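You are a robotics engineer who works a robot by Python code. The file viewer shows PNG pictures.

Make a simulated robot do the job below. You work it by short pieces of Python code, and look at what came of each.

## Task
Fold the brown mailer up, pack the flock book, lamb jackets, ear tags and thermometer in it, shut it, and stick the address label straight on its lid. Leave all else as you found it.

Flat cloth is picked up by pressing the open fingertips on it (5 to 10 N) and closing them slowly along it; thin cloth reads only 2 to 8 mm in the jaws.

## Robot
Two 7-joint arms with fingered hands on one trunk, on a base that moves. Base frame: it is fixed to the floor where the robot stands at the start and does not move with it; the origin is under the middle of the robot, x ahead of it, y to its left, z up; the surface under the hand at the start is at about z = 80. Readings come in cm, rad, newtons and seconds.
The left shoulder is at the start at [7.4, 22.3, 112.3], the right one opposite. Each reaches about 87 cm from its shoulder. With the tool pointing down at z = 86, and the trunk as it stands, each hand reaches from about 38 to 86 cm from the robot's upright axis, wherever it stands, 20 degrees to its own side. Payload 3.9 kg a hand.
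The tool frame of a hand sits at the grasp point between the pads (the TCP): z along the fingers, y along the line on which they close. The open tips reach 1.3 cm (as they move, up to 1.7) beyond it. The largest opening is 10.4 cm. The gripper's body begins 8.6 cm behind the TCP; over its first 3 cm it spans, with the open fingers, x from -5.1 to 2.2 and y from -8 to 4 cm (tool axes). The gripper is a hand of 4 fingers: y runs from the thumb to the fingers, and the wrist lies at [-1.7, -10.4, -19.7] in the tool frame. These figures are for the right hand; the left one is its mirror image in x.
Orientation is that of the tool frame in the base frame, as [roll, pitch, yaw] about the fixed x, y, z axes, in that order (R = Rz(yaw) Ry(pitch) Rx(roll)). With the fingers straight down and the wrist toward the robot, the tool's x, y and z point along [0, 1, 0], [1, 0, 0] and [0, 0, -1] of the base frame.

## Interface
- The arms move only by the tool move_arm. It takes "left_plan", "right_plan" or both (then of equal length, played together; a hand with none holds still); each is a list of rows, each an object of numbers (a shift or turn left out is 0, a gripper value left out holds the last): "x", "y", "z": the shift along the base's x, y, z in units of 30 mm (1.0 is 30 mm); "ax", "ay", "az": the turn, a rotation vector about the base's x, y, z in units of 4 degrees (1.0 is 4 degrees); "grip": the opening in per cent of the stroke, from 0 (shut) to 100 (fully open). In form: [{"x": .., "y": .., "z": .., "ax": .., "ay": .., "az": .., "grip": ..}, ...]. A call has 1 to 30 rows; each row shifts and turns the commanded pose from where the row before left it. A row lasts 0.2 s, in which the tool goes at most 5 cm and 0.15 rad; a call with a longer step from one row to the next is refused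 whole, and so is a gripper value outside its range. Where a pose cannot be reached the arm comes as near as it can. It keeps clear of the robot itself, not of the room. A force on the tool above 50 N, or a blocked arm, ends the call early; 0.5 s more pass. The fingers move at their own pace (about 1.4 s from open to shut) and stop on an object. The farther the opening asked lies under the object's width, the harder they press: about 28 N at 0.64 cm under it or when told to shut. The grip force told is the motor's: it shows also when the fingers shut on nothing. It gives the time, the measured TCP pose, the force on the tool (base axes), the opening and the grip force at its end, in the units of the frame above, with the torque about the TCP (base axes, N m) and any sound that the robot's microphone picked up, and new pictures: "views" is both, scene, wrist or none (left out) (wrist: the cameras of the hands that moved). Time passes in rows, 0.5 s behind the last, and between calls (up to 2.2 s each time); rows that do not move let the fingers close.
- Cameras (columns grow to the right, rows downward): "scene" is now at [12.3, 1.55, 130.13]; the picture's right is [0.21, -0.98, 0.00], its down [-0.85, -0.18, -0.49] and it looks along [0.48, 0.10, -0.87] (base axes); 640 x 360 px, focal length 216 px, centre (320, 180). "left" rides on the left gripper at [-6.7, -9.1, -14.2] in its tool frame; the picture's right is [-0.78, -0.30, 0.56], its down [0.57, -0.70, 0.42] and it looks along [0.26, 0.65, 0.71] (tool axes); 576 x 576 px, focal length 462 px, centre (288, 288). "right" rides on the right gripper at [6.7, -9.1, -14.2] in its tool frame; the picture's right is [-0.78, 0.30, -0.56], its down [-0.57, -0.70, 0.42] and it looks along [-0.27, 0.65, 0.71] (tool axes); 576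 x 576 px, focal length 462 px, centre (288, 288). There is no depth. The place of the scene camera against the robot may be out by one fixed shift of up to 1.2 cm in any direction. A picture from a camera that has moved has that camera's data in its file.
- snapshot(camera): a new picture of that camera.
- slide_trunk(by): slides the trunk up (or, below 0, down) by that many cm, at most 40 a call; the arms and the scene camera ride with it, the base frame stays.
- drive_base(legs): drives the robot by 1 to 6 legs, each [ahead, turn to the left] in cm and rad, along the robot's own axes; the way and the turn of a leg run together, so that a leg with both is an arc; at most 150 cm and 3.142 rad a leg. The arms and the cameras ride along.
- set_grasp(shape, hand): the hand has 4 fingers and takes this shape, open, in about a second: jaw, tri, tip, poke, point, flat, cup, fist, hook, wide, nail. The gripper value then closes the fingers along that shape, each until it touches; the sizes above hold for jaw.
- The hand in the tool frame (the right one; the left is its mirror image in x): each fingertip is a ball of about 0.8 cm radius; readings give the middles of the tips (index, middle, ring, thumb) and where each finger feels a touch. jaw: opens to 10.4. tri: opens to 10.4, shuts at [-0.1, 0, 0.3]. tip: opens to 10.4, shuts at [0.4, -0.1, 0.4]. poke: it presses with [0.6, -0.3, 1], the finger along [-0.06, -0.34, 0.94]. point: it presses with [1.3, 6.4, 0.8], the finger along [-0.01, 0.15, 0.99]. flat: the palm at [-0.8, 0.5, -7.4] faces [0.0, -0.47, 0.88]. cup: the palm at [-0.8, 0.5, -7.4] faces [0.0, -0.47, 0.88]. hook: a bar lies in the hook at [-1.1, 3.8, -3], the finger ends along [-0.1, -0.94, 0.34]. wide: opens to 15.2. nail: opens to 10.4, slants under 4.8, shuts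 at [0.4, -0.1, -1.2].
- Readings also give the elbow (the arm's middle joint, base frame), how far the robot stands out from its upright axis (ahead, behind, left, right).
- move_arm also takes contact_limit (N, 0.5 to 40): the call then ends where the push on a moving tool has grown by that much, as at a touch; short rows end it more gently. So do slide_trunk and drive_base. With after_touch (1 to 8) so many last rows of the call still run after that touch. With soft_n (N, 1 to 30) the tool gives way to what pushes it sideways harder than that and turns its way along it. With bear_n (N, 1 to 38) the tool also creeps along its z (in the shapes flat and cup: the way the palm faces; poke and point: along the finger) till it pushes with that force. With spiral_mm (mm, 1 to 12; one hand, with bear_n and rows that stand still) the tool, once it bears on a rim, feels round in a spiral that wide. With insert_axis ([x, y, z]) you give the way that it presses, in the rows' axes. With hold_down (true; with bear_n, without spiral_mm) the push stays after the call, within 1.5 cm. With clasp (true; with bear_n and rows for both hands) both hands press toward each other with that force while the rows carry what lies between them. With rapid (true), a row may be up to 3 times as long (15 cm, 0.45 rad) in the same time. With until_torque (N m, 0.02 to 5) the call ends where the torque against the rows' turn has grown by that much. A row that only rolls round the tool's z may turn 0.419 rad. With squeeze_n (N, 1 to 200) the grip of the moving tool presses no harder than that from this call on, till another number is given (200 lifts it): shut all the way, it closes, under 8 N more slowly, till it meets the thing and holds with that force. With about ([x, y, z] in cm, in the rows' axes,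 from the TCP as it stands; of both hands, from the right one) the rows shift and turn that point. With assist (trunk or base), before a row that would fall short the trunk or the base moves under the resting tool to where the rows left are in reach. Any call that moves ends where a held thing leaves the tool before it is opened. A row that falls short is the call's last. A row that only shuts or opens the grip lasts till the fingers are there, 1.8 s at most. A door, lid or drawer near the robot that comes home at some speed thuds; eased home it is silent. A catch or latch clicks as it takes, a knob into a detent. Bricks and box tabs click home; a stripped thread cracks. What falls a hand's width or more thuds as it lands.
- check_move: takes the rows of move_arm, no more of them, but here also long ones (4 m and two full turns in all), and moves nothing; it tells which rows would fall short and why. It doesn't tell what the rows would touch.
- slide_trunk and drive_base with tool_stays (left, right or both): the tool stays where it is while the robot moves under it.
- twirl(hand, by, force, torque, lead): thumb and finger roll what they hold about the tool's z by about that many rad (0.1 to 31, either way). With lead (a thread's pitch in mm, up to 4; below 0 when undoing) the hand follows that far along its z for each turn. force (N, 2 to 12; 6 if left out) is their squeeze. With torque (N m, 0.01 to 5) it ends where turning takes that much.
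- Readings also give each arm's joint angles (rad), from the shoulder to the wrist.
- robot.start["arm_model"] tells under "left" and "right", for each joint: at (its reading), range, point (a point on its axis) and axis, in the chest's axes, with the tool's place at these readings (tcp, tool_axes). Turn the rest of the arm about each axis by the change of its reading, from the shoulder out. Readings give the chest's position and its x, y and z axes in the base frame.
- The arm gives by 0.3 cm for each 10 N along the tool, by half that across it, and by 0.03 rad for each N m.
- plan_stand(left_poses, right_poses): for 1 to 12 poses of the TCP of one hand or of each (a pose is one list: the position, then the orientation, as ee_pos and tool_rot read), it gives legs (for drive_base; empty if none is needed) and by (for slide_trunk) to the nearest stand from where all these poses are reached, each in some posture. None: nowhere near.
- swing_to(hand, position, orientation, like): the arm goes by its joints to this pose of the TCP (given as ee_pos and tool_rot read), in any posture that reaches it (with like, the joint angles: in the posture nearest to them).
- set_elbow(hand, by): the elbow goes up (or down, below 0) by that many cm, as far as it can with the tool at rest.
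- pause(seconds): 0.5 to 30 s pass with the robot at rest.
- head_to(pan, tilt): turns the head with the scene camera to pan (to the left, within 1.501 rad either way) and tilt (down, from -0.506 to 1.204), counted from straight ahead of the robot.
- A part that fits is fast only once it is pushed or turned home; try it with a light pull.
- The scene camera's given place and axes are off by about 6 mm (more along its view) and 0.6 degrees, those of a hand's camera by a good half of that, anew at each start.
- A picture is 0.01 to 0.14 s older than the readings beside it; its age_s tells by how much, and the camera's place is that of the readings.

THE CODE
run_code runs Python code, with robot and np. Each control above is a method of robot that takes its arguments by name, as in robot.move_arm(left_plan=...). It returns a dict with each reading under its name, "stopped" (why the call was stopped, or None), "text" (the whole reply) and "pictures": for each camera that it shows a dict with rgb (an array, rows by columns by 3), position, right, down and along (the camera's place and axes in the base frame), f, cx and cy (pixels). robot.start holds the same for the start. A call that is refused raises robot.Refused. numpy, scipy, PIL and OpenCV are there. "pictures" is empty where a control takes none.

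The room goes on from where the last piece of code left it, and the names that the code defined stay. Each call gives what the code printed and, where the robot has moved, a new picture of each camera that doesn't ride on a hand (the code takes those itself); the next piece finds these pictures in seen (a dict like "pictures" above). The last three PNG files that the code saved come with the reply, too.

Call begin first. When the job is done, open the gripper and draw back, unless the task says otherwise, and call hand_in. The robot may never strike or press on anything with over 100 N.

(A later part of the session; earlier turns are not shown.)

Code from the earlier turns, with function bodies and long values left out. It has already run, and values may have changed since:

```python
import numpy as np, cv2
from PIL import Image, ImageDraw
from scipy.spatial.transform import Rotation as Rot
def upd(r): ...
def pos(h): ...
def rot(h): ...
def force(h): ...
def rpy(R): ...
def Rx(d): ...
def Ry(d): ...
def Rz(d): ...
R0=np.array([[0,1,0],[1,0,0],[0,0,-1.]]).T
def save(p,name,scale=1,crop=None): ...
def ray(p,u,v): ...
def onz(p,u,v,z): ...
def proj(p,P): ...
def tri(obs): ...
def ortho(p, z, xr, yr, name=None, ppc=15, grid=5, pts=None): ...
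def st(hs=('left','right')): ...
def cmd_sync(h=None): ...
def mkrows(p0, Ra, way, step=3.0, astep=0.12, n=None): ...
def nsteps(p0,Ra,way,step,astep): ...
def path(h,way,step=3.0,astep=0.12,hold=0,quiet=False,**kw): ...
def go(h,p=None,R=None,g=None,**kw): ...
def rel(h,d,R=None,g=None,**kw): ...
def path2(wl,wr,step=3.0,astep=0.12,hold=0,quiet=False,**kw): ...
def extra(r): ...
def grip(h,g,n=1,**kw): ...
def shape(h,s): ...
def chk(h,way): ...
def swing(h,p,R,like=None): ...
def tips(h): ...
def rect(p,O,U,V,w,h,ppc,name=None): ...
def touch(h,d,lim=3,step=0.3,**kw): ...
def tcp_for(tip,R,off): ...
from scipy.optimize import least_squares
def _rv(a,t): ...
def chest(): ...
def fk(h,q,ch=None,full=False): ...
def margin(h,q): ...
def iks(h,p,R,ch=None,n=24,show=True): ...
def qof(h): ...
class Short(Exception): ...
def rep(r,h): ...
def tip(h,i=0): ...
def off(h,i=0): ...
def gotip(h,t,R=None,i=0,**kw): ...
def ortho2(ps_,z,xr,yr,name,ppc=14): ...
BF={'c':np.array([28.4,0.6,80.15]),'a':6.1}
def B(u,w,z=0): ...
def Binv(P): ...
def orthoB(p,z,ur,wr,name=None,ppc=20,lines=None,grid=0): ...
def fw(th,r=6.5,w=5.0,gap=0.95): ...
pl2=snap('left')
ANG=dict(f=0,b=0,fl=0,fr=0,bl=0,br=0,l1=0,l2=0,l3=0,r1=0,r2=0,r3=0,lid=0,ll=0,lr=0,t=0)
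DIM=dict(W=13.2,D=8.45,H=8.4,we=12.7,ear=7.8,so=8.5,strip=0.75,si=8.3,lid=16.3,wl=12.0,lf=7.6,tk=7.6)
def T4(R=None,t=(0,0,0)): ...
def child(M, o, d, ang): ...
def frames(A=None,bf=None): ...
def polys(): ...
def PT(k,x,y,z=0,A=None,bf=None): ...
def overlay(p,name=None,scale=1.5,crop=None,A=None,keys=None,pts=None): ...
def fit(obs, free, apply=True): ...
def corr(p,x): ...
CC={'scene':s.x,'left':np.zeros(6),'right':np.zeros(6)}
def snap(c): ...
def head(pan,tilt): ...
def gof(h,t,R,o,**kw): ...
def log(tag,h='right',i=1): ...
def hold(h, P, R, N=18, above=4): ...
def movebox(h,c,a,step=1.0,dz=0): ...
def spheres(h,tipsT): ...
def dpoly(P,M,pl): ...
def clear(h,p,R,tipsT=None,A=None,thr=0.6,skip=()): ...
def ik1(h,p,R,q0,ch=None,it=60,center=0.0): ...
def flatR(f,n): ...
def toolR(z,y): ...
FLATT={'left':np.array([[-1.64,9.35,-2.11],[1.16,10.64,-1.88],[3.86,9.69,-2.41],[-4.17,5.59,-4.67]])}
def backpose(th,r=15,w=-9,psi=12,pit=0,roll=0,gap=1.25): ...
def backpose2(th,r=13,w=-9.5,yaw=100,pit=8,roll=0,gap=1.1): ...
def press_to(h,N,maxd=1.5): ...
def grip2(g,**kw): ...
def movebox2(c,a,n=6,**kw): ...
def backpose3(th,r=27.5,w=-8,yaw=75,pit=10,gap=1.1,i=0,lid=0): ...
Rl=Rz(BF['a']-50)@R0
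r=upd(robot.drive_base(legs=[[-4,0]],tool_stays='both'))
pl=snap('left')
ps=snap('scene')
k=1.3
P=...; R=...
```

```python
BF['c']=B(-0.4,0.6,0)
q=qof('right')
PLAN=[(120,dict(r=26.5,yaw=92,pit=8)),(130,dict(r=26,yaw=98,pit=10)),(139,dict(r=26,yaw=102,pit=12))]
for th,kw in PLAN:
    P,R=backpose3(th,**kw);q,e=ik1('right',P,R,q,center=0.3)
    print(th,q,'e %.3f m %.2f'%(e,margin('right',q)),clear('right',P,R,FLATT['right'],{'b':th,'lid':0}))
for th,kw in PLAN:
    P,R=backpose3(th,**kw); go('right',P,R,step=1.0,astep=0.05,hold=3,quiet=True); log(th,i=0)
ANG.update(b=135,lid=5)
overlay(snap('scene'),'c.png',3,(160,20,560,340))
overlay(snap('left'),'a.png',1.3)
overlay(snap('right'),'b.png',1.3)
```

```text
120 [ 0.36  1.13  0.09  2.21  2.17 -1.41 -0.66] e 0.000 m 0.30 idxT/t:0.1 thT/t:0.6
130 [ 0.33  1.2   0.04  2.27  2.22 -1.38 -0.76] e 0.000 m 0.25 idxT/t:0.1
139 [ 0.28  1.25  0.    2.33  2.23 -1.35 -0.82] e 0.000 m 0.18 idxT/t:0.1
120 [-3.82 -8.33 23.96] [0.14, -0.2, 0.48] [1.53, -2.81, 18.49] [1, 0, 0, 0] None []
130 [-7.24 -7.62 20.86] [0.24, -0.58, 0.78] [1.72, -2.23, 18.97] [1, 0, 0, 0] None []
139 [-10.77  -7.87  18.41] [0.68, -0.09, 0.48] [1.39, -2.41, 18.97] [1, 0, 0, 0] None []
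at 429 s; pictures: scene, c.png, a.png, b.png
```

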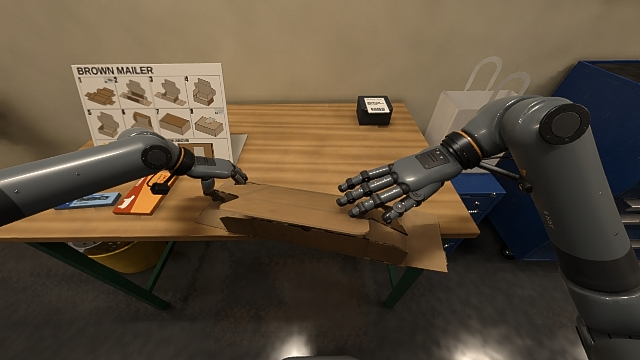

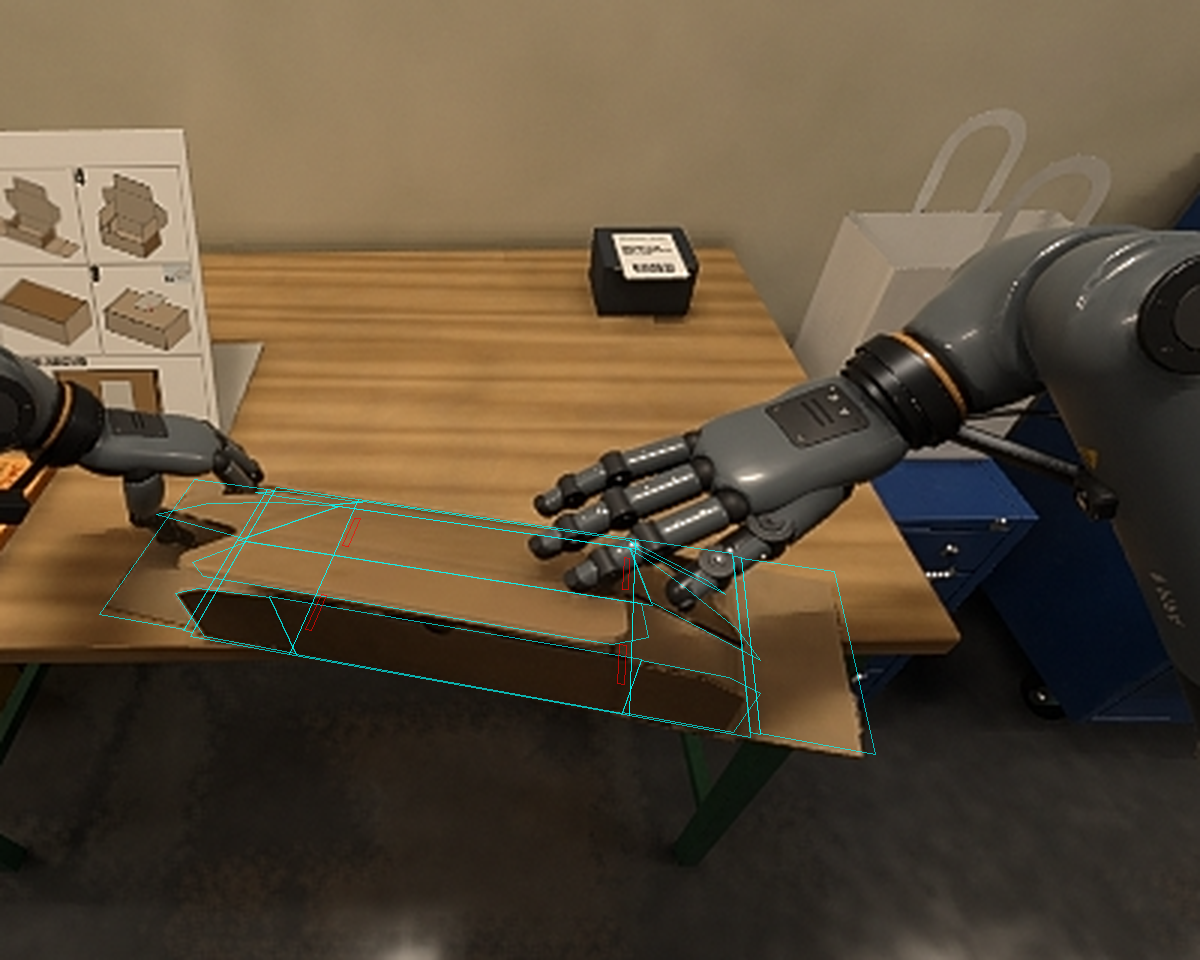

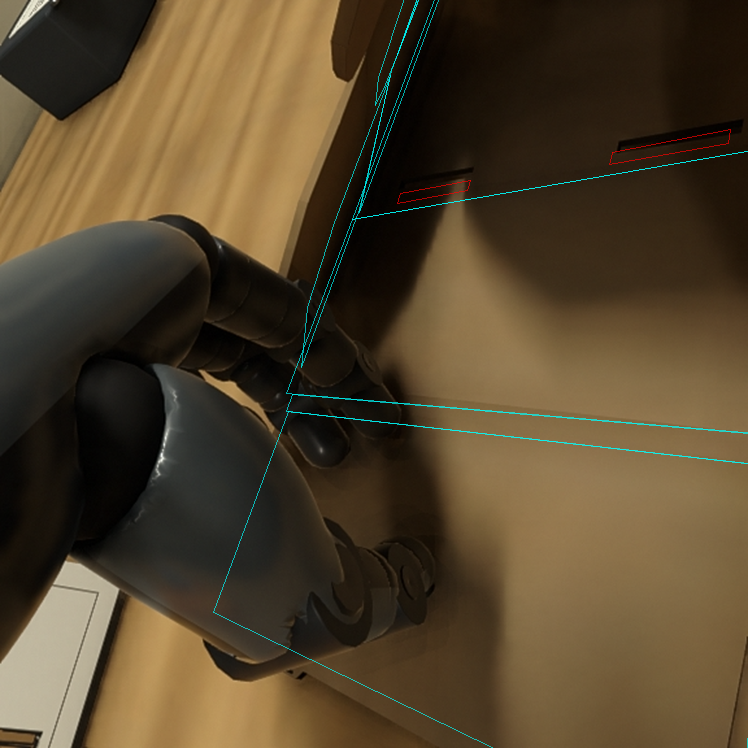

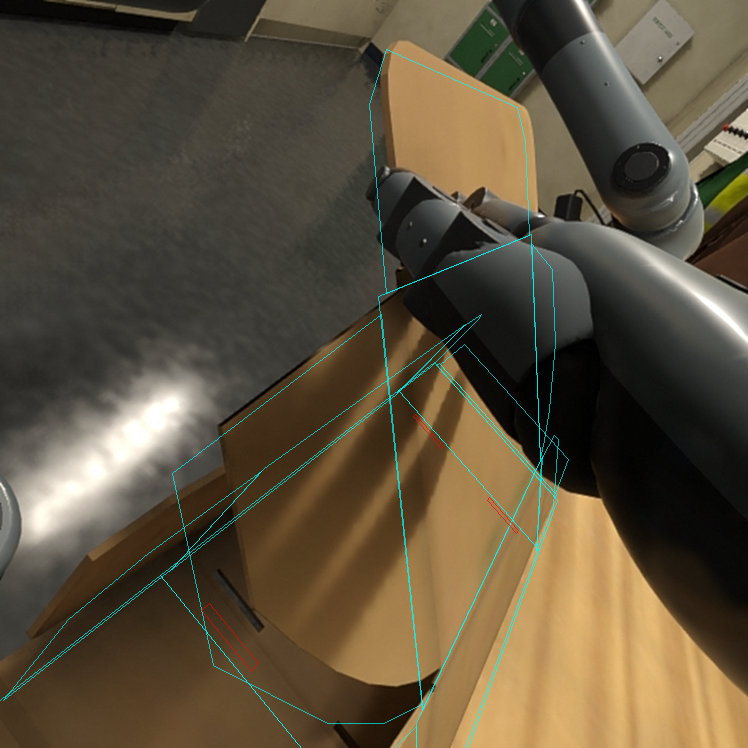

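```python
for th,kw in [(125,dict(r=26,yaw=94,pit=8)),(110,dict(r=26.5,yaw=86,pit=8)),(98,dict(r=26.5,yaw=85,pit=6)),(90,dict(r=26.5,yaw=85,pit=6)),(82,dict(r=26.5,yaw=84,pit=3)),(72,dict(r=26.5,yaw=84,pit=3))]:
    P,R=backpose3(th,**kw); go('right',P,R,step=1.0,astep=0.05,hold=3,quiet=True); log(th,i=0)
ANG.update(b=90,lid=0)
pl=snap('left');pr=snap('right');ps=snap('scene')
overlay(ps,'c.png',3,(160,20,560,340))
overlay(pl,'a.png',1.3)
overlay(pr,'b.png',1.3)
```

```text
125 [-5.45 -7.91 22.05] [0.58, -0.4, 0.8] [1.18, -2.38, 19.08] [1, 0, 0, 0] None []
110 [ 0.46 -8.28 25.39] [0.54, -0.47, 0.07] [1.24, -2.41, 19.1] [] None []
98 [ 6.   -7.67 26.52] [0.26, -0.26, -0.2] [1.14, -1.98, 19.02] [] None []
90 [ 9.54 -8.05 26.3 ] [0.52, -0.35, 0.16] [1.16, -2.59, 18.8] [] None []
82 [13.17 -7.97 26.11] [0.1, -0.27, -0.28] [1.5, -2.75, 18.86] [] None []
72 [18.05 -7.88 25.  ] [0.36, -0.02, 0.05] [1.37, -2.55, 19.45] [] None []
at 440 s; pictures: scene, c.png, a.png, b.png
```

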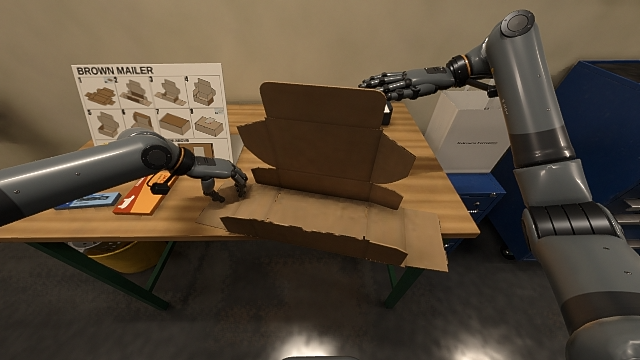

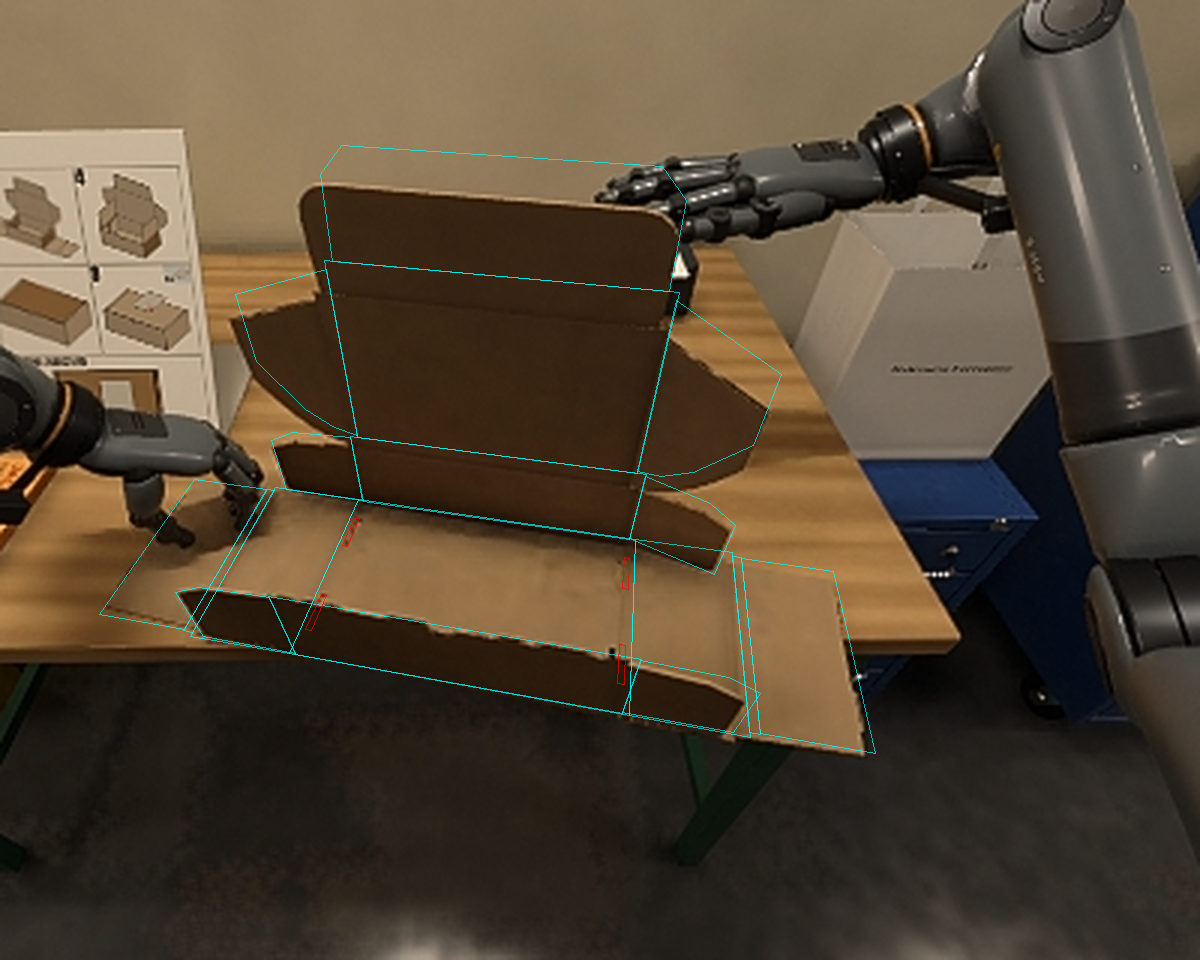

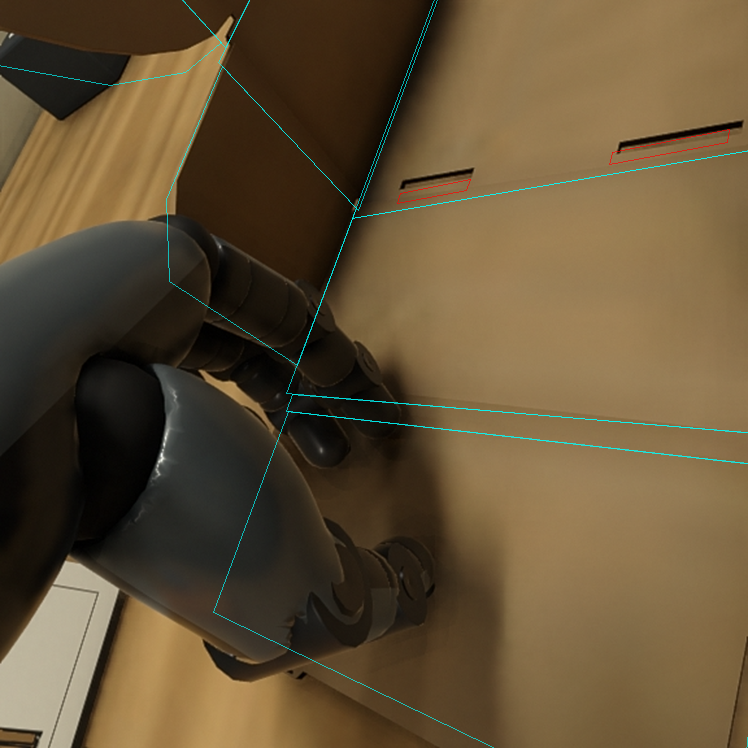

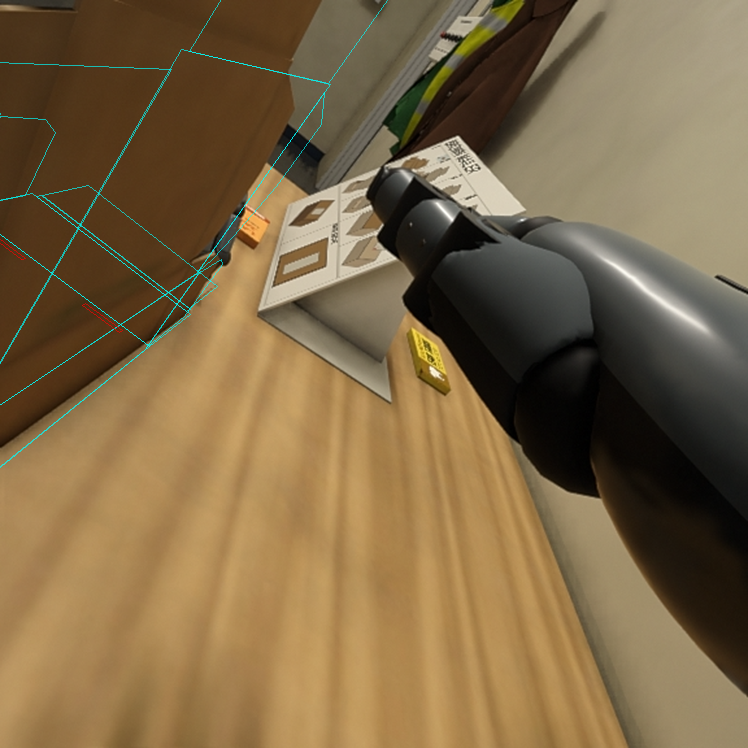

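```python
ANG.update(b=96,lid=2)
rel('right',[2,-10,0])
go('right',[28,-34,103],Rz(65)@Ry(-5)@R0)
shape('right','jaw'); shape('right','fist')
rel('left',[0,0,3],step=0.8); rel('left',[-2,3,10]); grip('left',100); shape('left','fist')
def safe(h,P,R,thr=2.0):
    q,e=ik1(h,np.array(P,float),R,qof(h),center=0.3)
    c=clear(h,P,R,thr=thr)
    return (e<3e-3 and c==''),q,e,c
VW={'left':[],'right':[]}
for h,s in (('right',-1),('left',1)):
    for (u,w,z,yaw,pit) in [(0,26,18,70,0),(2,22,10,85,0),(-4,22,24,50,12),(-3,18,14,55,15),(0,28,26,80,10),(-6,14,22,30,18)]:
        P=B(u,s*w,z);R=Rz(BF['a']-s*yaw)@Ry(pit)@R0
        print(h,(u,w,z,yaw,pit),safe(h,P,R))
```

```text
R p [ 39.44 -29.32  99.18] rpy [154.9   0.1 173.9] F [-0.1, 0.5, 0.5] op 0.0 gf 0.1 mg 0.18 | left_touch: [[-1.29, 2.67, 1.27], [0.75, 2.57, 1.2], -, [-0.44, -2.55, 1.13]]
R p [ 27.86 -34.01 102.86] rpy [175.    0.1 154.6] F [0.3, 0.3, 0.3] op 0.0 gf 0.1 mg 0.27 | left_touch: [[-1.35, 2.76, 1.17], [0.76, 2.62, 1.15], -, [-0.42, -2.51, 1.18]]
right jaw [[1.18, 5.92, 0.19], [-1.09, 6.05, 0.4], [-3.42, 6.24, -0.08], [0.72, -5.4, 0.34]] ['left_touch: [[-1.29, 2.75, 1.1], [0.73, 2.62, 1.22], -, [-0.42, -2.56, 1.17]]']
right fist [[0.83, -0.42, -5.33], [-1.13, -0.69, -5.09], [-3.03, -1.06, -5.52], [2.45, 1.82, -1.91]] ['left_touch: [[-1.31, 2.67, 1.16], [0.73, 2.56, 1.21], -, [-0.39, -2.51, 1.23]]']
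L p [26.93 24.35 82.21] rpy [-179.9    0.1   30.7] F [-0.7, 0.5, -0.8] op 4.23 gf 0.1 mg 0.42 | stopped in row 4 (left hand): the held thing left the tool; the commanded pose is now the measured one
L p [24.89 27.38 92.21] rpy [-179.9   -0.1   30.5] F [0.2, -0.2, 0.5] op 4.23 gf 0.0 mg 0.39 | 
L p [24.89 27.36 92.19] rpy [-179.9   -0.1   30.5] F [-0.3, 0.5, 0.0] op 9.61 gf 0.1 mg 0.39 | 
left fist [[-0.82, -0.67, -5.24], [1.06, -0.72, -5.05], [3.01, -0.97, -5.82], [-2.23, 2.03, -2.07]] []
right (0, 26, 18, 70, 0) (True, array([-0.21,  1.49,  0.64,  2.38,  2.  , -1.3 , -0.25]), np.float64(7.696542458854297e-06), '')
right (2, 22, 10, 85, 0) (False, array([ 0.14,  1.4 ,  0.06,  2.32,  1.88, -1.25, -0.5 ]), np.float64(4.764773572575727e-06), 'midK/lr:-1.2 midP/lr:-0.3 idxK/lr:0.6 palm/lr:0.7 ringK/lr:0.9 midD/lr:0.9 ringP/lr:1.0 idxP/lr:1.2 idxD/lr:1.7 ringD/lr:1.9')
right (-4, 22, 24, 50, 12) (True, array([ 0.05,  1.79,  0.62,  2.44,  2.09, -1.39,  0.36]), np.float64(1.3821368932484543e-05), '')
right (-3, 18, 14, 55, 15) (np.False_, array([ 0.47,  0.63, -0.05,  2.51,  1.22, -2.01,  0.37]), np.float64(0.20937041663941375), 'ringK/lr:-0.1 palm/lr:0.7 ringP/lr:0.9 ringD/lr:1.3 ringT/lr:1.8')
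right (0, 28, 26, 80, 10) (True, array([ 0.19,  1.74,  0.44,  2.15,  2.28, -1.54, -0.39]), np.float64(5.003207387567197e-06), '')
right (-6, 14, 22, 30, 18) (np.False_, array([ 0.91,  0.97, -0.21,  2.51,  1.63, -2.01,  1.16]), np.float64(0.09987410900620153), '')
left (0, 26, 18, 70, 0) (True, array([ 0.87,  1.5 , -0.49,  1.91,  2.17, -1.38, -0.75]), np.float64(1.297495293797299e-06), '')
left (2, 22, 10, 85, 0) (False, array([ 0.91,  1.3 , -0.68,  1.85,  2.08, -1.39, -0.97]), np.float64(4.374916554430015e-09), 'ringK/ll:-0.9 ringP/ll:0.4 palm/ll:0.4 midK/ll:1.4 ringD/ll:1.4')
left (-4, 22, 24, 50, 12) (True, array([ 1.13,  1.61, -0.59,  2.15,  2.07, -1.43, -0.14]), np.float64(6.321774211353573e-07), '')
left (-3, 18, 14, 55, 15) (False, array([ 1.05,  1.47, -0.75,  2.26,  1.82, -1.31, -0.1 ]), np.float64(5.905988396544633e-07), 'ringK/ll:1.8')
left (0, 28, 26, 80, 10) (True, array([ 1.38,  1.47, -0.84,  1.73,  2.24, -1.66, -0.85]), np.float64(5.186421709506553e-06), '')
left (-6, 14, 22, 30, 18) (True, array([ 1.36,  1.49, -0.8 ,  2.35,  1.88, -1.46,  0.52]), np.float64(3.477502307268054e-06), '')
at 455 s; pictures: scene
```

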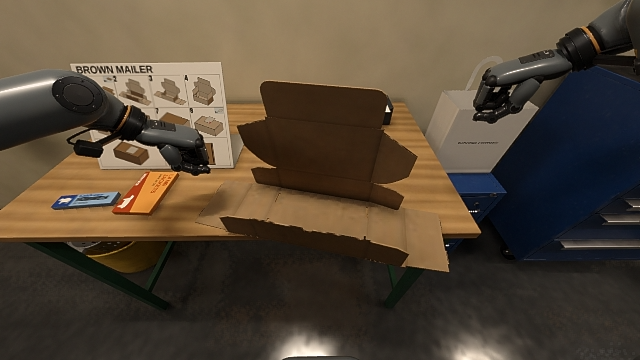

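```python
def guard(r):
    s=r['stopped'] or ''
    if 'out of reach' in r['text'] or (s and 'changed by as much' not in s):
        print('!!',extra(r)); raise Short('short')
def path(h,way,step=3.0,astep=0.12,hold=0,quiet=False,**kw):
    rows=mkrows(pos(h),rot(h),way,step,astep)+[{'x':0.0}]*hold
    r=None
    for i in range(0,len(rows),30):
        r=upd(robot.move_arm(**{h+'_plan':rows[i:i+30]},**kw))
        if r['stopped'] or 'out of reach' in r['text']: break
    if not quiet: rep(r,h)
    guard(r)
    return r
def rep(r,h):
    ex=[l for l in extra(r) if 'joints allow' not in l and not l.startswith(('left_touch','right_touch'))]
    ex=[('contact stop '+l.split('(')[0][8:] if 'changed by as much' in l else l) for l in ex]
    t=r.get(h+'_touch'); t=''.join('-' if a is None else 'imrT'[i] for i,a in enumerate(t)) if t else ''
    print(h[0].upper(),'p',np.array(r[h+'_ee_pos']),'rpy',np.round(np.degrees(r[h+'_tool_rot']),1),'F',r.get(h+'_mean force',r[h+'_contact_force']),'op',r[h+'_opening'],'gf',r[h+'_gripper_force'],'mg %.2f'%margin(h,np.array(r[h+'_joint angles'])),t,' ; '.join(ex))
_path2=path2
def path2(*a,**k):
    r=_path2(*a,**k);guard(r);return r
def sweep(h,P,R,n=8,thr=0.8,A=None,skip=()):
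    p0,Ra=pos(h),rot(h);rv=Rot.from_matrix(R@Ra.T).as_rotvec();out=[]
    for s in np.linspace(0,1,n+1)[1:]:
        c=clear(h,p0+(np.array(P)-p0)*s,Rot.from_rotvec(rv*s).as_matrix()@Ra,thr=thr,A=A,skip=skip)
        if c: out.append('%.2f %s'%(s,c))
    return out
def sgo(h,P,R=None,thr=0.8,skip=(),**kw):
    R=rot(h) if R is None else R
    o=sweep(h,P,R,thr=thr,skip=skip)
    if o: print('NOT CLEAR',o); raise Short('clear')
    return go(h,P,R,**kw)
r=upd(robot.drive_base(legs=[[-10,0]])); print(r['robot x, y, heading'])
r=upd(robot.slide_trunk(by=5))
for h,s in (('right',-1),('left',1)):
    for (u,w,z,yaw,pit) in [(-2,28,26,80,10),(-2,25,16,75,0),(-4,20,24,50,12),(-5,17,15,55,15),(-7,12,22,30,18),(-8,14,16,15,12),(-4,28,22,55,0)]:
        P=B(u,s*w,z);R=Rz(BF['a']-s*yaw)@Ry(pit)@R0
        ok=safe(h,P,R)
        if not ok[0] or sweep(h,P,R): print('skip',h,u,w,z,ok[2:]); continue
        try: go(h,P,R,quiet=True,hold=2)
        except Short: continue
        VW[h].append(robot.snapshot(camera=h)['pictures'][h])
ims=[overlay(p,None,0.7,keys=['base']) for h in VW for p in VW[h]]
def sheet(ims,name,cols=4):
    w,hh=ims[0].size;I=Image.new('RGB',(w*cols,hh*((len(ims)+cols-1)//cols)))
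    for i,m in enumerate(ims): I.paste(m,(w*(i%cols),hh*(i//cols)))
    I.save(name)
sheet(ims,'a.png');print([len(v) for v in VW.values()])
```

```text
[-35.35, -0.09, 0.009]
skip right -5 17 15 (np.float64(6.7828870708850145e-06), 'ringK/lr:1.9')
[7, 6]
at 478 s; pictures: scene, a.png
```

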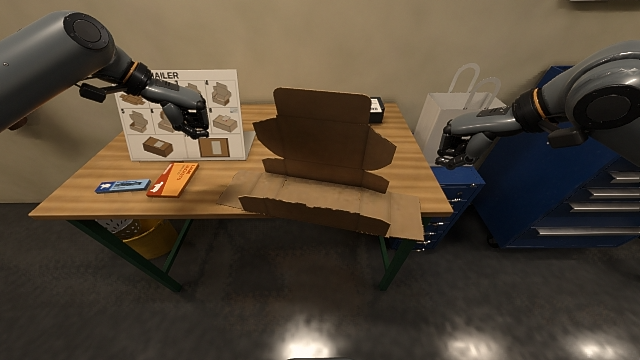

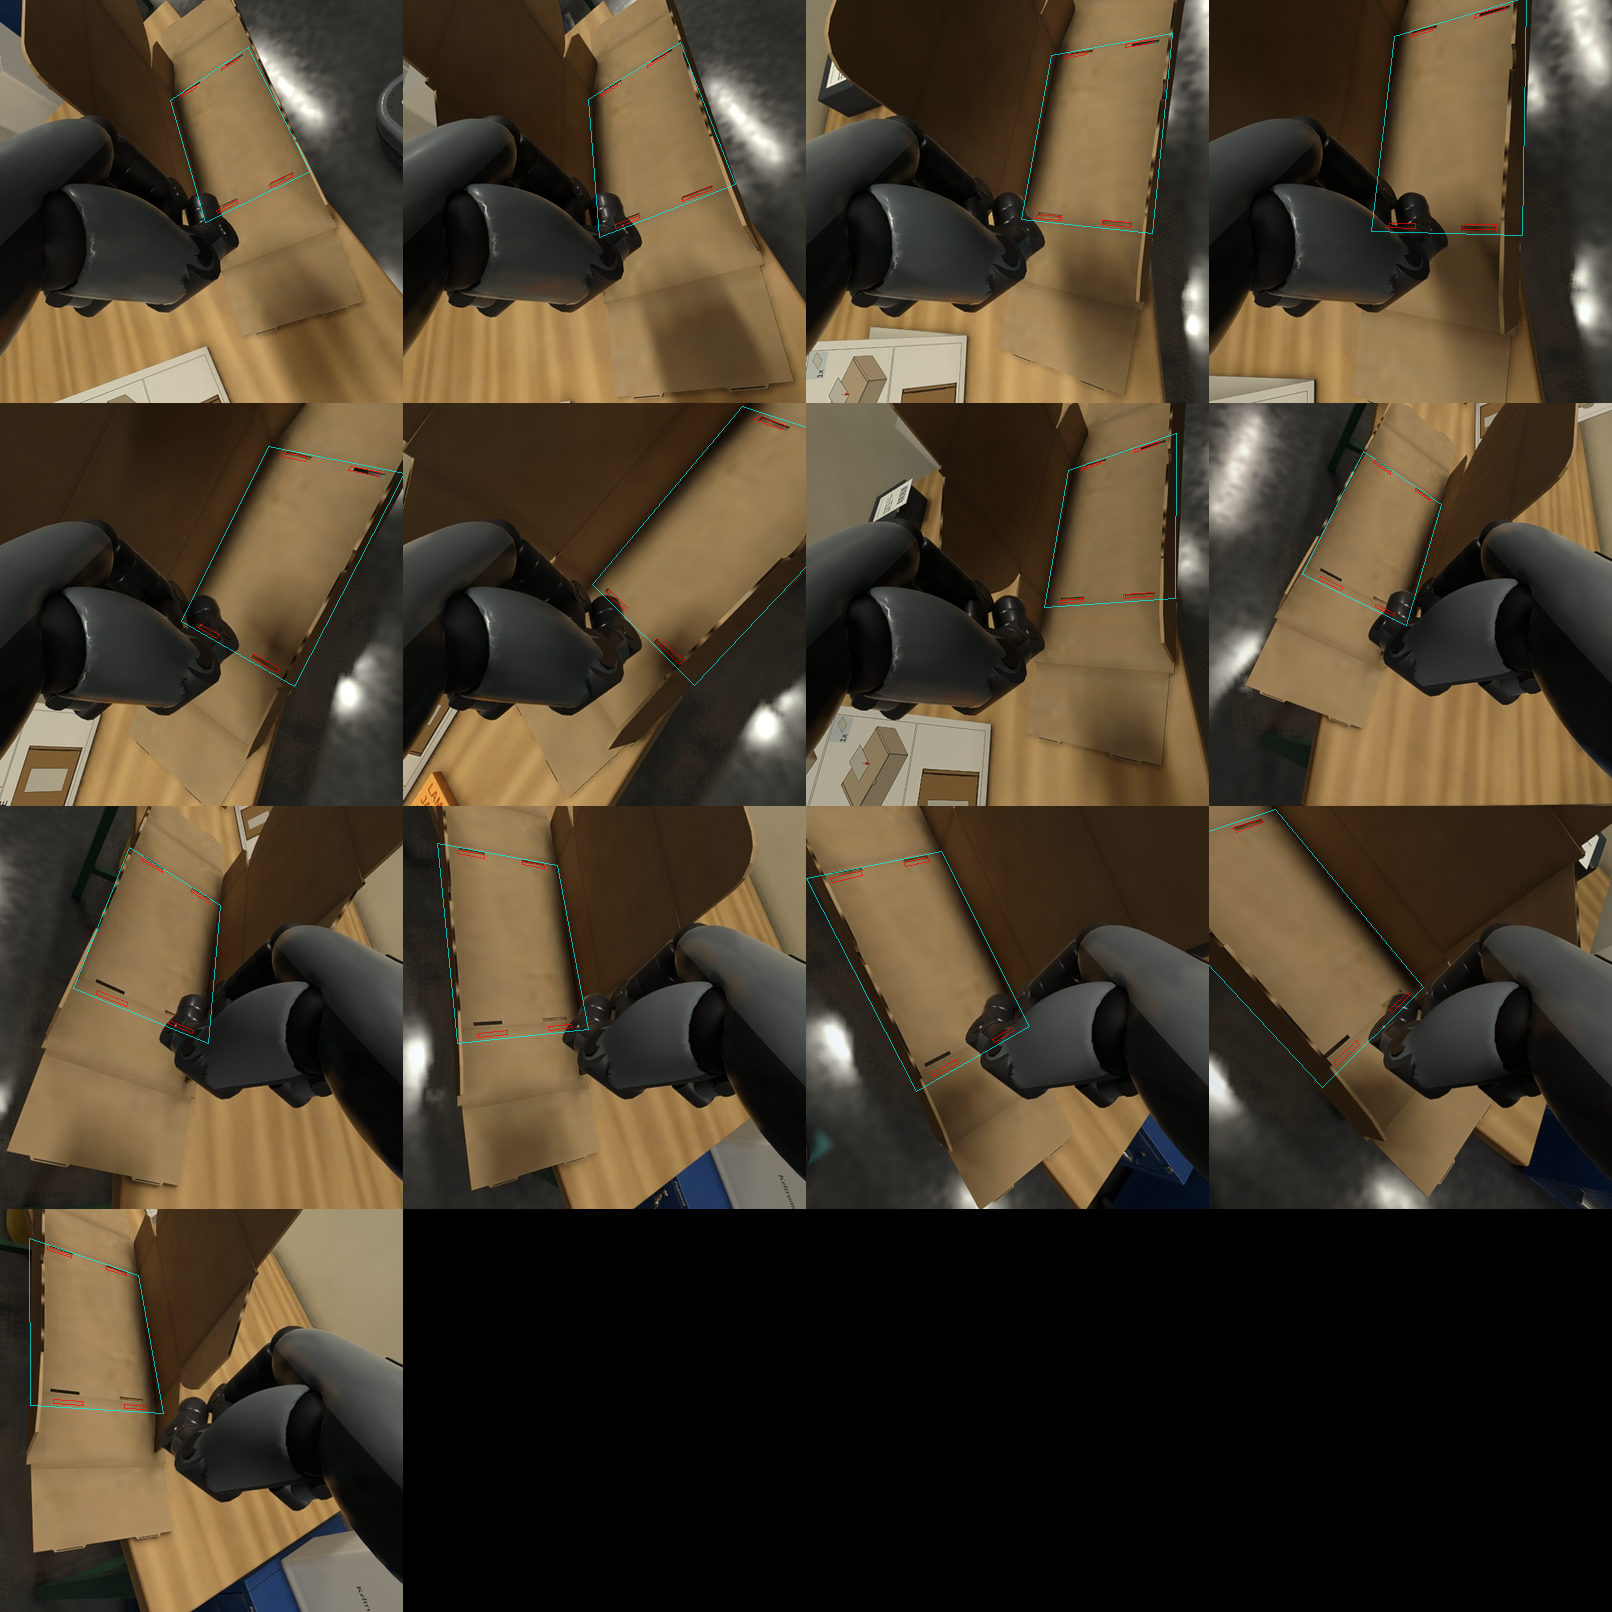

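```python
from scipy.ndimage import uniform_filter
def findslot(p,su,sw,w0=12.3,rng=2.0):
    ppc=20;u0=su*4.4;ww=sw*w0
    I=np.array(orthoB(p,0.15,(u0-4,u0+4),(ww-3,ww+3),ppc=ppc).convert('L'),float)
    if (I<1).mean()>0.1: return None
    L=np.log(I+5)
    a=uniform_filter(L,(64,7));b=np.minimum(np.roll(a,12,1),np.roll(a,-12,1))
    e=np.minimum(np.roll(uniform_filter(L,(8,7)),42,0),np.roll(uniform_filter(L,(8,7)),-42,0))
    sc=np.minimum(b,e+0.1)-a
    m=np.full_like(sc,-9);k=int(rng*ppc*0.8);m[80-k:80+k,60-int(rng*ppc):60+int(rng*ppc)]=0
    i,j=np.unravel_index(np.argmax(sc+m),sc.shape)
    u=u0+4-i/ppc;w=ww+3-j/ppc
    return sc[i,j],u,w,np.median(I),proj(p,B(u,w,0.15))
OBS=[]
for h in VW:
    for n,p in enumerate(VW[h]):
        s=''
        for si,(su,sw) in enumerate([(1,1),(-1,1),(1,-1),(-1,-1)]):
            f=findslot(p,su,sw)
            if f is None or f[0]<0.12 or f[3]<80: s+='      --        ';continue
            s+='(%.2f %5.2f %6.2f) '%f[:3];OBS.append((h,p,si,f[4]))
        print(h,n,s)
def resb(x):
    cc={'left':x[:6],'right':x[6:12]};cx,cy,a,su,sw=x[12:17]
    out=[]
    for h,p,si,uv in OBS:
        s=[(1,1),(-1,1),(1,-1),(-1,-1)][si]
        P=np.array([cx,cy,80.2])+Rz(a)@np.array([s[0]*su,s[1]*sw,0])
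        out.append(proj(corr(p,cc[h]),P)-uv)
    return np.r_[np.concatenate(out)/1.5,x[:3]/0.3,x[3:6]/0.35,x[6:9]/0.3,x[9:12]/0.35]
s=least_squares(resb,np.r_[np.zeros(12),BF['c'][:2],BF['a'],4.4,12.3],loss='soft_l1');print(s.x);print(np.round(s.fun[:-12]*1.5,1))
```

```text
left 0 (0.17  3.10  12.15) (0.31 -4.55  12.30) (0.46  3.30 -12.85) (0.77 -5.35 -12.60) 
left 1       --        (0.51 -4.45  12.35) (0.72  3.55 -13.00) (1.13 -5.30 -12.70) 
left 2 (0.13  4.05  12.15) (0.18 -4.45  12.40) (0.39  3.35 -12.75) (0.85 -5.30 -12.40) 
left 3       --              --        (0.65  3.75 -12.75)       --        
left 4       --              --        (0.22  3.75 -12.85) (1.11 -4.90 -12.50) 
left 5       --              --              --              --        
left 6 (0.26  4.05  12.15) (0.36 -4.55  12.40) (0.64  3.30 -12.75) (1.00 -5.30 -12.45) 
right 0 (0.44  4.20  13.00) (0.57 -4.30  13.10)       --        (1.23 -4.95 -11.30) 
right 1 (0.77  4.25  13.05) (0.98 -4.35  13.20)       --        (1.38 -4.95 -11.20) 
right 2 (0.53  4.15  12.85) (0.56 -4.25  13.00)       --        (1.14 -4.85 -11.20) 
right 3 (0.35  4.30  12.90) (0.42 -4.05  13.10)       --        (1.04 -4.70 -11.10) 
right 4       --              --              --        (0.19 -4.65 -11.30) 
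right 5 (0.64  4.40  12.95) (0.88 -4.10  13.10) (0.25  3.65 -11.30) (1.46 -4.75 -11.15) 
[  0.08   0.16   0.78  -0.44  -0.11  -0.07   0.13   0.34  -0.03  -0.02  -0.16  -0.08  20.48   0.27 -12.7    4.21  12.17]
[-6.8  3.3  1.2  0.2  0.7  0.2  0.3  0.4  1.9  0.5  1.7 -0.1  0.2  0.5 -0.7 -0.4 -0.  -0.3 -1.   0.1 -1.6 -0.7  1.8 -1.1 -0.5  2.1 -0.5  1.2  0.2 -0.8 -0.
 -0.7 -0.3 -0.7 -0.3 -1.  -0.7  0.  -0.1 -0.2  0.1 -0.6 -0.9 -0.   0.3  0.4 -0.2  0.3  1.  -0.3  0.9 -0.8  0.7 -0.1  0.7  0.4  0.1  0.6  0.7  1.2 -0.1 -0.7
 -1.1 -0.5 -0.7 -0.7 -0.2  0.9 -0.8  0.4]
at 478 s; pictures: none, as the robot has not moved
```

```python
CC['left']=s.x[:6].copy();CC['right']=s.x[6:12].copy()
BF['c'][:2]=s.x[12:14];BF['a']=s.x[14]
a=orthoB(corr(VW['left'][1],CC['left']),0.15,(-10,10),(8,32),ppc=28,grid=1)
b=orthoB(corr(VW['right'][1],CC['right']),0.15,(-10,10),(-32,-8),ppc=28,grid=1)
sheet([a,b],'a.png',2)
keep=dict(BF);BF['c']=np.array([27.7,0.55,80.15]);BF['a']=9.1
orthoB(corr(pl2,CC['left']),0.15,(0,43),(-22,16),'b.png',ppc=24,grid=1)
BF.update(keep)
```

```text
at 478 s; pictures: a.png, b.png
```

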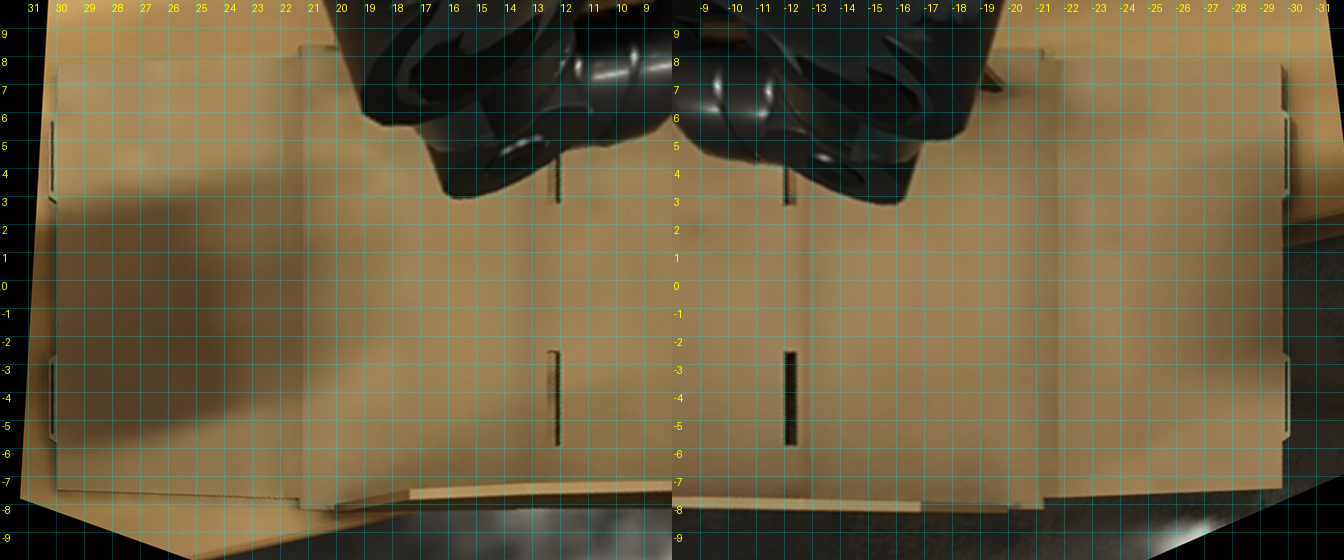

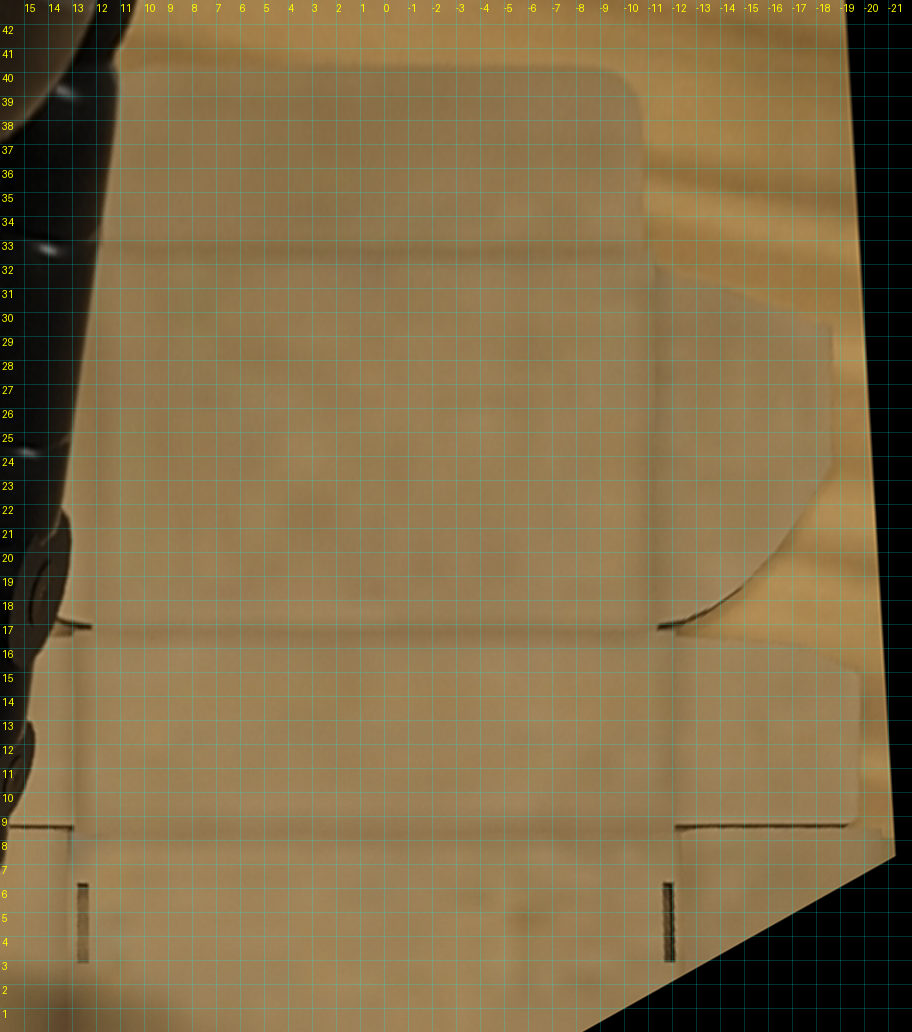

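```python
DIM.update(W=12.85,D=8.15,H=8.3,we=12.5,ear=7.65,so=8.35,strip=0.65,si=8.0,lid=15.85,wl=11.7,lf=7.3,tk=7.7)
def polys():
    g=DIM;R_=lambda a,b:[(0,-b),(a,-b),(a,b),(0,b)]
    ear=lambda s:[(0,s*.25),(g['ear'],s*.3),(g['ear'],s*6.6),(4.8,s*7.9),(0,s*8.1)]
    lf=lambda s:[(0,s*.2),(2,s*.8),(4.3,s*2.6),(g['lf'],s*7),(g['lf'],s*12.8),(0,s*15.3)]
    P={'base':[(-g['D'],-g['W']),(g['D'],-g['W']),(g['D'],g['W']),(-g['D'],g['W'])],'f':R_(g['H'],g['we']),'b':R_(g['H'],g['we']),
       'fl':ear(1),'fr':ear(-1),'bl':ear(-1),'br':ear(1),'lid':R_(g['lid'],g['wl']),'ll':lf(-1),'lr':lf(1),
       't':[(0,-11.25),(5.8,-11.15),(7.2,-10.5),(g['tk'],-9.3),(g['tk'],9.3),(7.2,10.5),(5.8,11.15),(0,11.25)]}
    for k in 'lr':
        P[k+'1']=R_(g['so'],8.25);P[k+'2']=R_(g['strip'],7.8);P[k+'3']=[(0,-7.8),(g['si'],-7.45),(g['si'],7.45),(0,7.8)]
    return P
src=open('/workdir/lib4.py').read()
seg=src[src.index('def overlay'):src.index('def fit')].replace('(t*2.7,s*12.25),(t*6.1,s*12.25),(t*6.1,s*12.75),(t*2.7,s*12.75)','(t*2.6,s*11.97),(t*5.9,s*11.97),(t*5.9,s*12.42),(t*2.6,s*12.42)')
exec(seg)
ANG.update(f=90,b=96,lid=2,br=18,lr=24,fr=3,fl=0)
overlay(corr(VW['right'][1],CC['right']),'a.png',1.4)
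overlay(corr(VW['left'][1],CC['left']),'b.png',1.4)
shape('left','jaw');shape('right','jaw');shape('right','point');grip('left',55)
POINT={'right':np.array([[1.27,6.27,0],[-1.07,-0.78,-5.6],[-2.97,-1.06,-6.2],[1.9,3.08,-2.6]])};POINT['left']=POINT['right']*[-1,1,1]
EARS={'fr':-1,'fl':1,'br':1,'bl':-1}
def earpose(h,k,ang,yaw,r=6.0,z=2.5,pit=30,gap=0.98):
    t=PT(k,r,EARS[k]*z,-gap,A={k:ang})
    R=Rz(BF['a']+yaw)@Ry(-pit)@R0
    return tcp_for(t,R,POINT[h][0]),R
def evalplan(h,poses,tipsT,As,ch=None):
    q=qof(h)
    for (P,R),A in zip(poses,As):
        q,e=ik1(h,P,R,q,ch,center=0.3)
        print(A,q,'e %.3f m %.2f'%(e,margin(h,q)),clear(h,P,R,tipsT,A))
PF=[(-12,40),(20,50),(50,65),(80,80),(105,92),(132,105)]
evalplan('right',[earpose('right','fr',a,y) for a,y in PF],POINT['right'],[{'fr':max(a,0)} for a,y in PF])
PB=[(2,128),(30,122),(55,110),(80,98),(105,88),(132,76)]
evalplan('right',[earpose('right','br',a,y) for a,y in PB],POINT['right'],[{'br':max(a,18),'fr':90} for a,y in PB])
```

```text
left jaw [[-1.2, 5.48, 0.43], [1.14, 5.1, 0.5], [3.44, 5.24, 0.28], [-0.28, -5.75, 0.22]] []
right jaw [[1.21, 5.37, 0.48], [-1.17, 5.08, 0.35], [-3.4, 5.1, 0.31], [0.24, -5.64, 0.2]] []
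right point [[1.27, 6.43, -0.1], [-1.13, -0.83, -5.22], [-2.95, -1.08, -5.67], [2.16, 3.21, -2.53]] []
L p [ 22.26  27.79 102.22] rpy [179.9  -0.1  23.8] F [-0.08, 0.01, 0.07] op 5.7 gf 0.1 mg 0.71  
{'fr': 0} [-0.78  0.92 -0.32  2.4  -0.38 -0.16  0.85] e 0.000 m 0.12 
{'fr': 20} [-0.58  1.16 -0.29  2.21 -0.49  0.06  1.2 ] e 0.000 m 0.30 idxT/fr:-0.0 idxD/fr:0.6
{'fr': 50} [-0.22  1.3  -0.47  1.98 -0.42  0.36  1.25] e 0.000 m 0.53 idxT/fr:-0.0
{'fr': 80} [ 0.2   1.28 -0.76  1.73 -0.44  0.64  1.28] e 0.000 m 0.78 idxT/fr:-0.0
{'fr': 105} [ 0.45  1.17 -0.93  1.53 -0.5   0.87  1.29] e 0.000 m 0.99 idxT/fr:-0.0
{'fr': 132} [ 0.66  1.04 -1.07  1.33 -0.53  1.08  1.26] e 0.000 m 0.92 palm/br:-0.0 idxT/fr:-0.0 idxD/fr:0.6
{'br': 18, 'fr': 90} [ 1.04  0.51 -0.18  0.45  1.59 -2.01 -1.9 ] e 0.169 m 0.00 
{'br': 30, 'fr': 90} [ 1.    0.51 -0.12  0.45  1.59 -1.98 -1.86] e 0.050 m 0.03 idxT/br:-0.0
{'br': 55, 'fr': 90} [ 0.65  0.73 -0.33  1.06  2.01 -1.63 -1.56] e 0.000 m 0.38 idxT/br:-0.0
{'br': 80, 'fr': 90} [ 0.38  0.77 -0.23  1.45  1.95 -1.36 -1.35] e 0.000 m 0.65 idxT/br:-0.0
{'br': 105, 'fr': 90} [ 0.23  0.74 -0.18  1.68  1.81 -1.16 -1.17] e 0.000 m 0.83 idxT/br:-0.0 idxD/br:0.6
{'br': 132, 'fr': 90} [ 0.12  0.71 -0.22  1.87  1.58 -0.91 -0.92] e 0.000 m 0.64 idxT/br:-0.0 idxD/br:0.4
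at 483 s; pictures: scene, a.png, b.png
```

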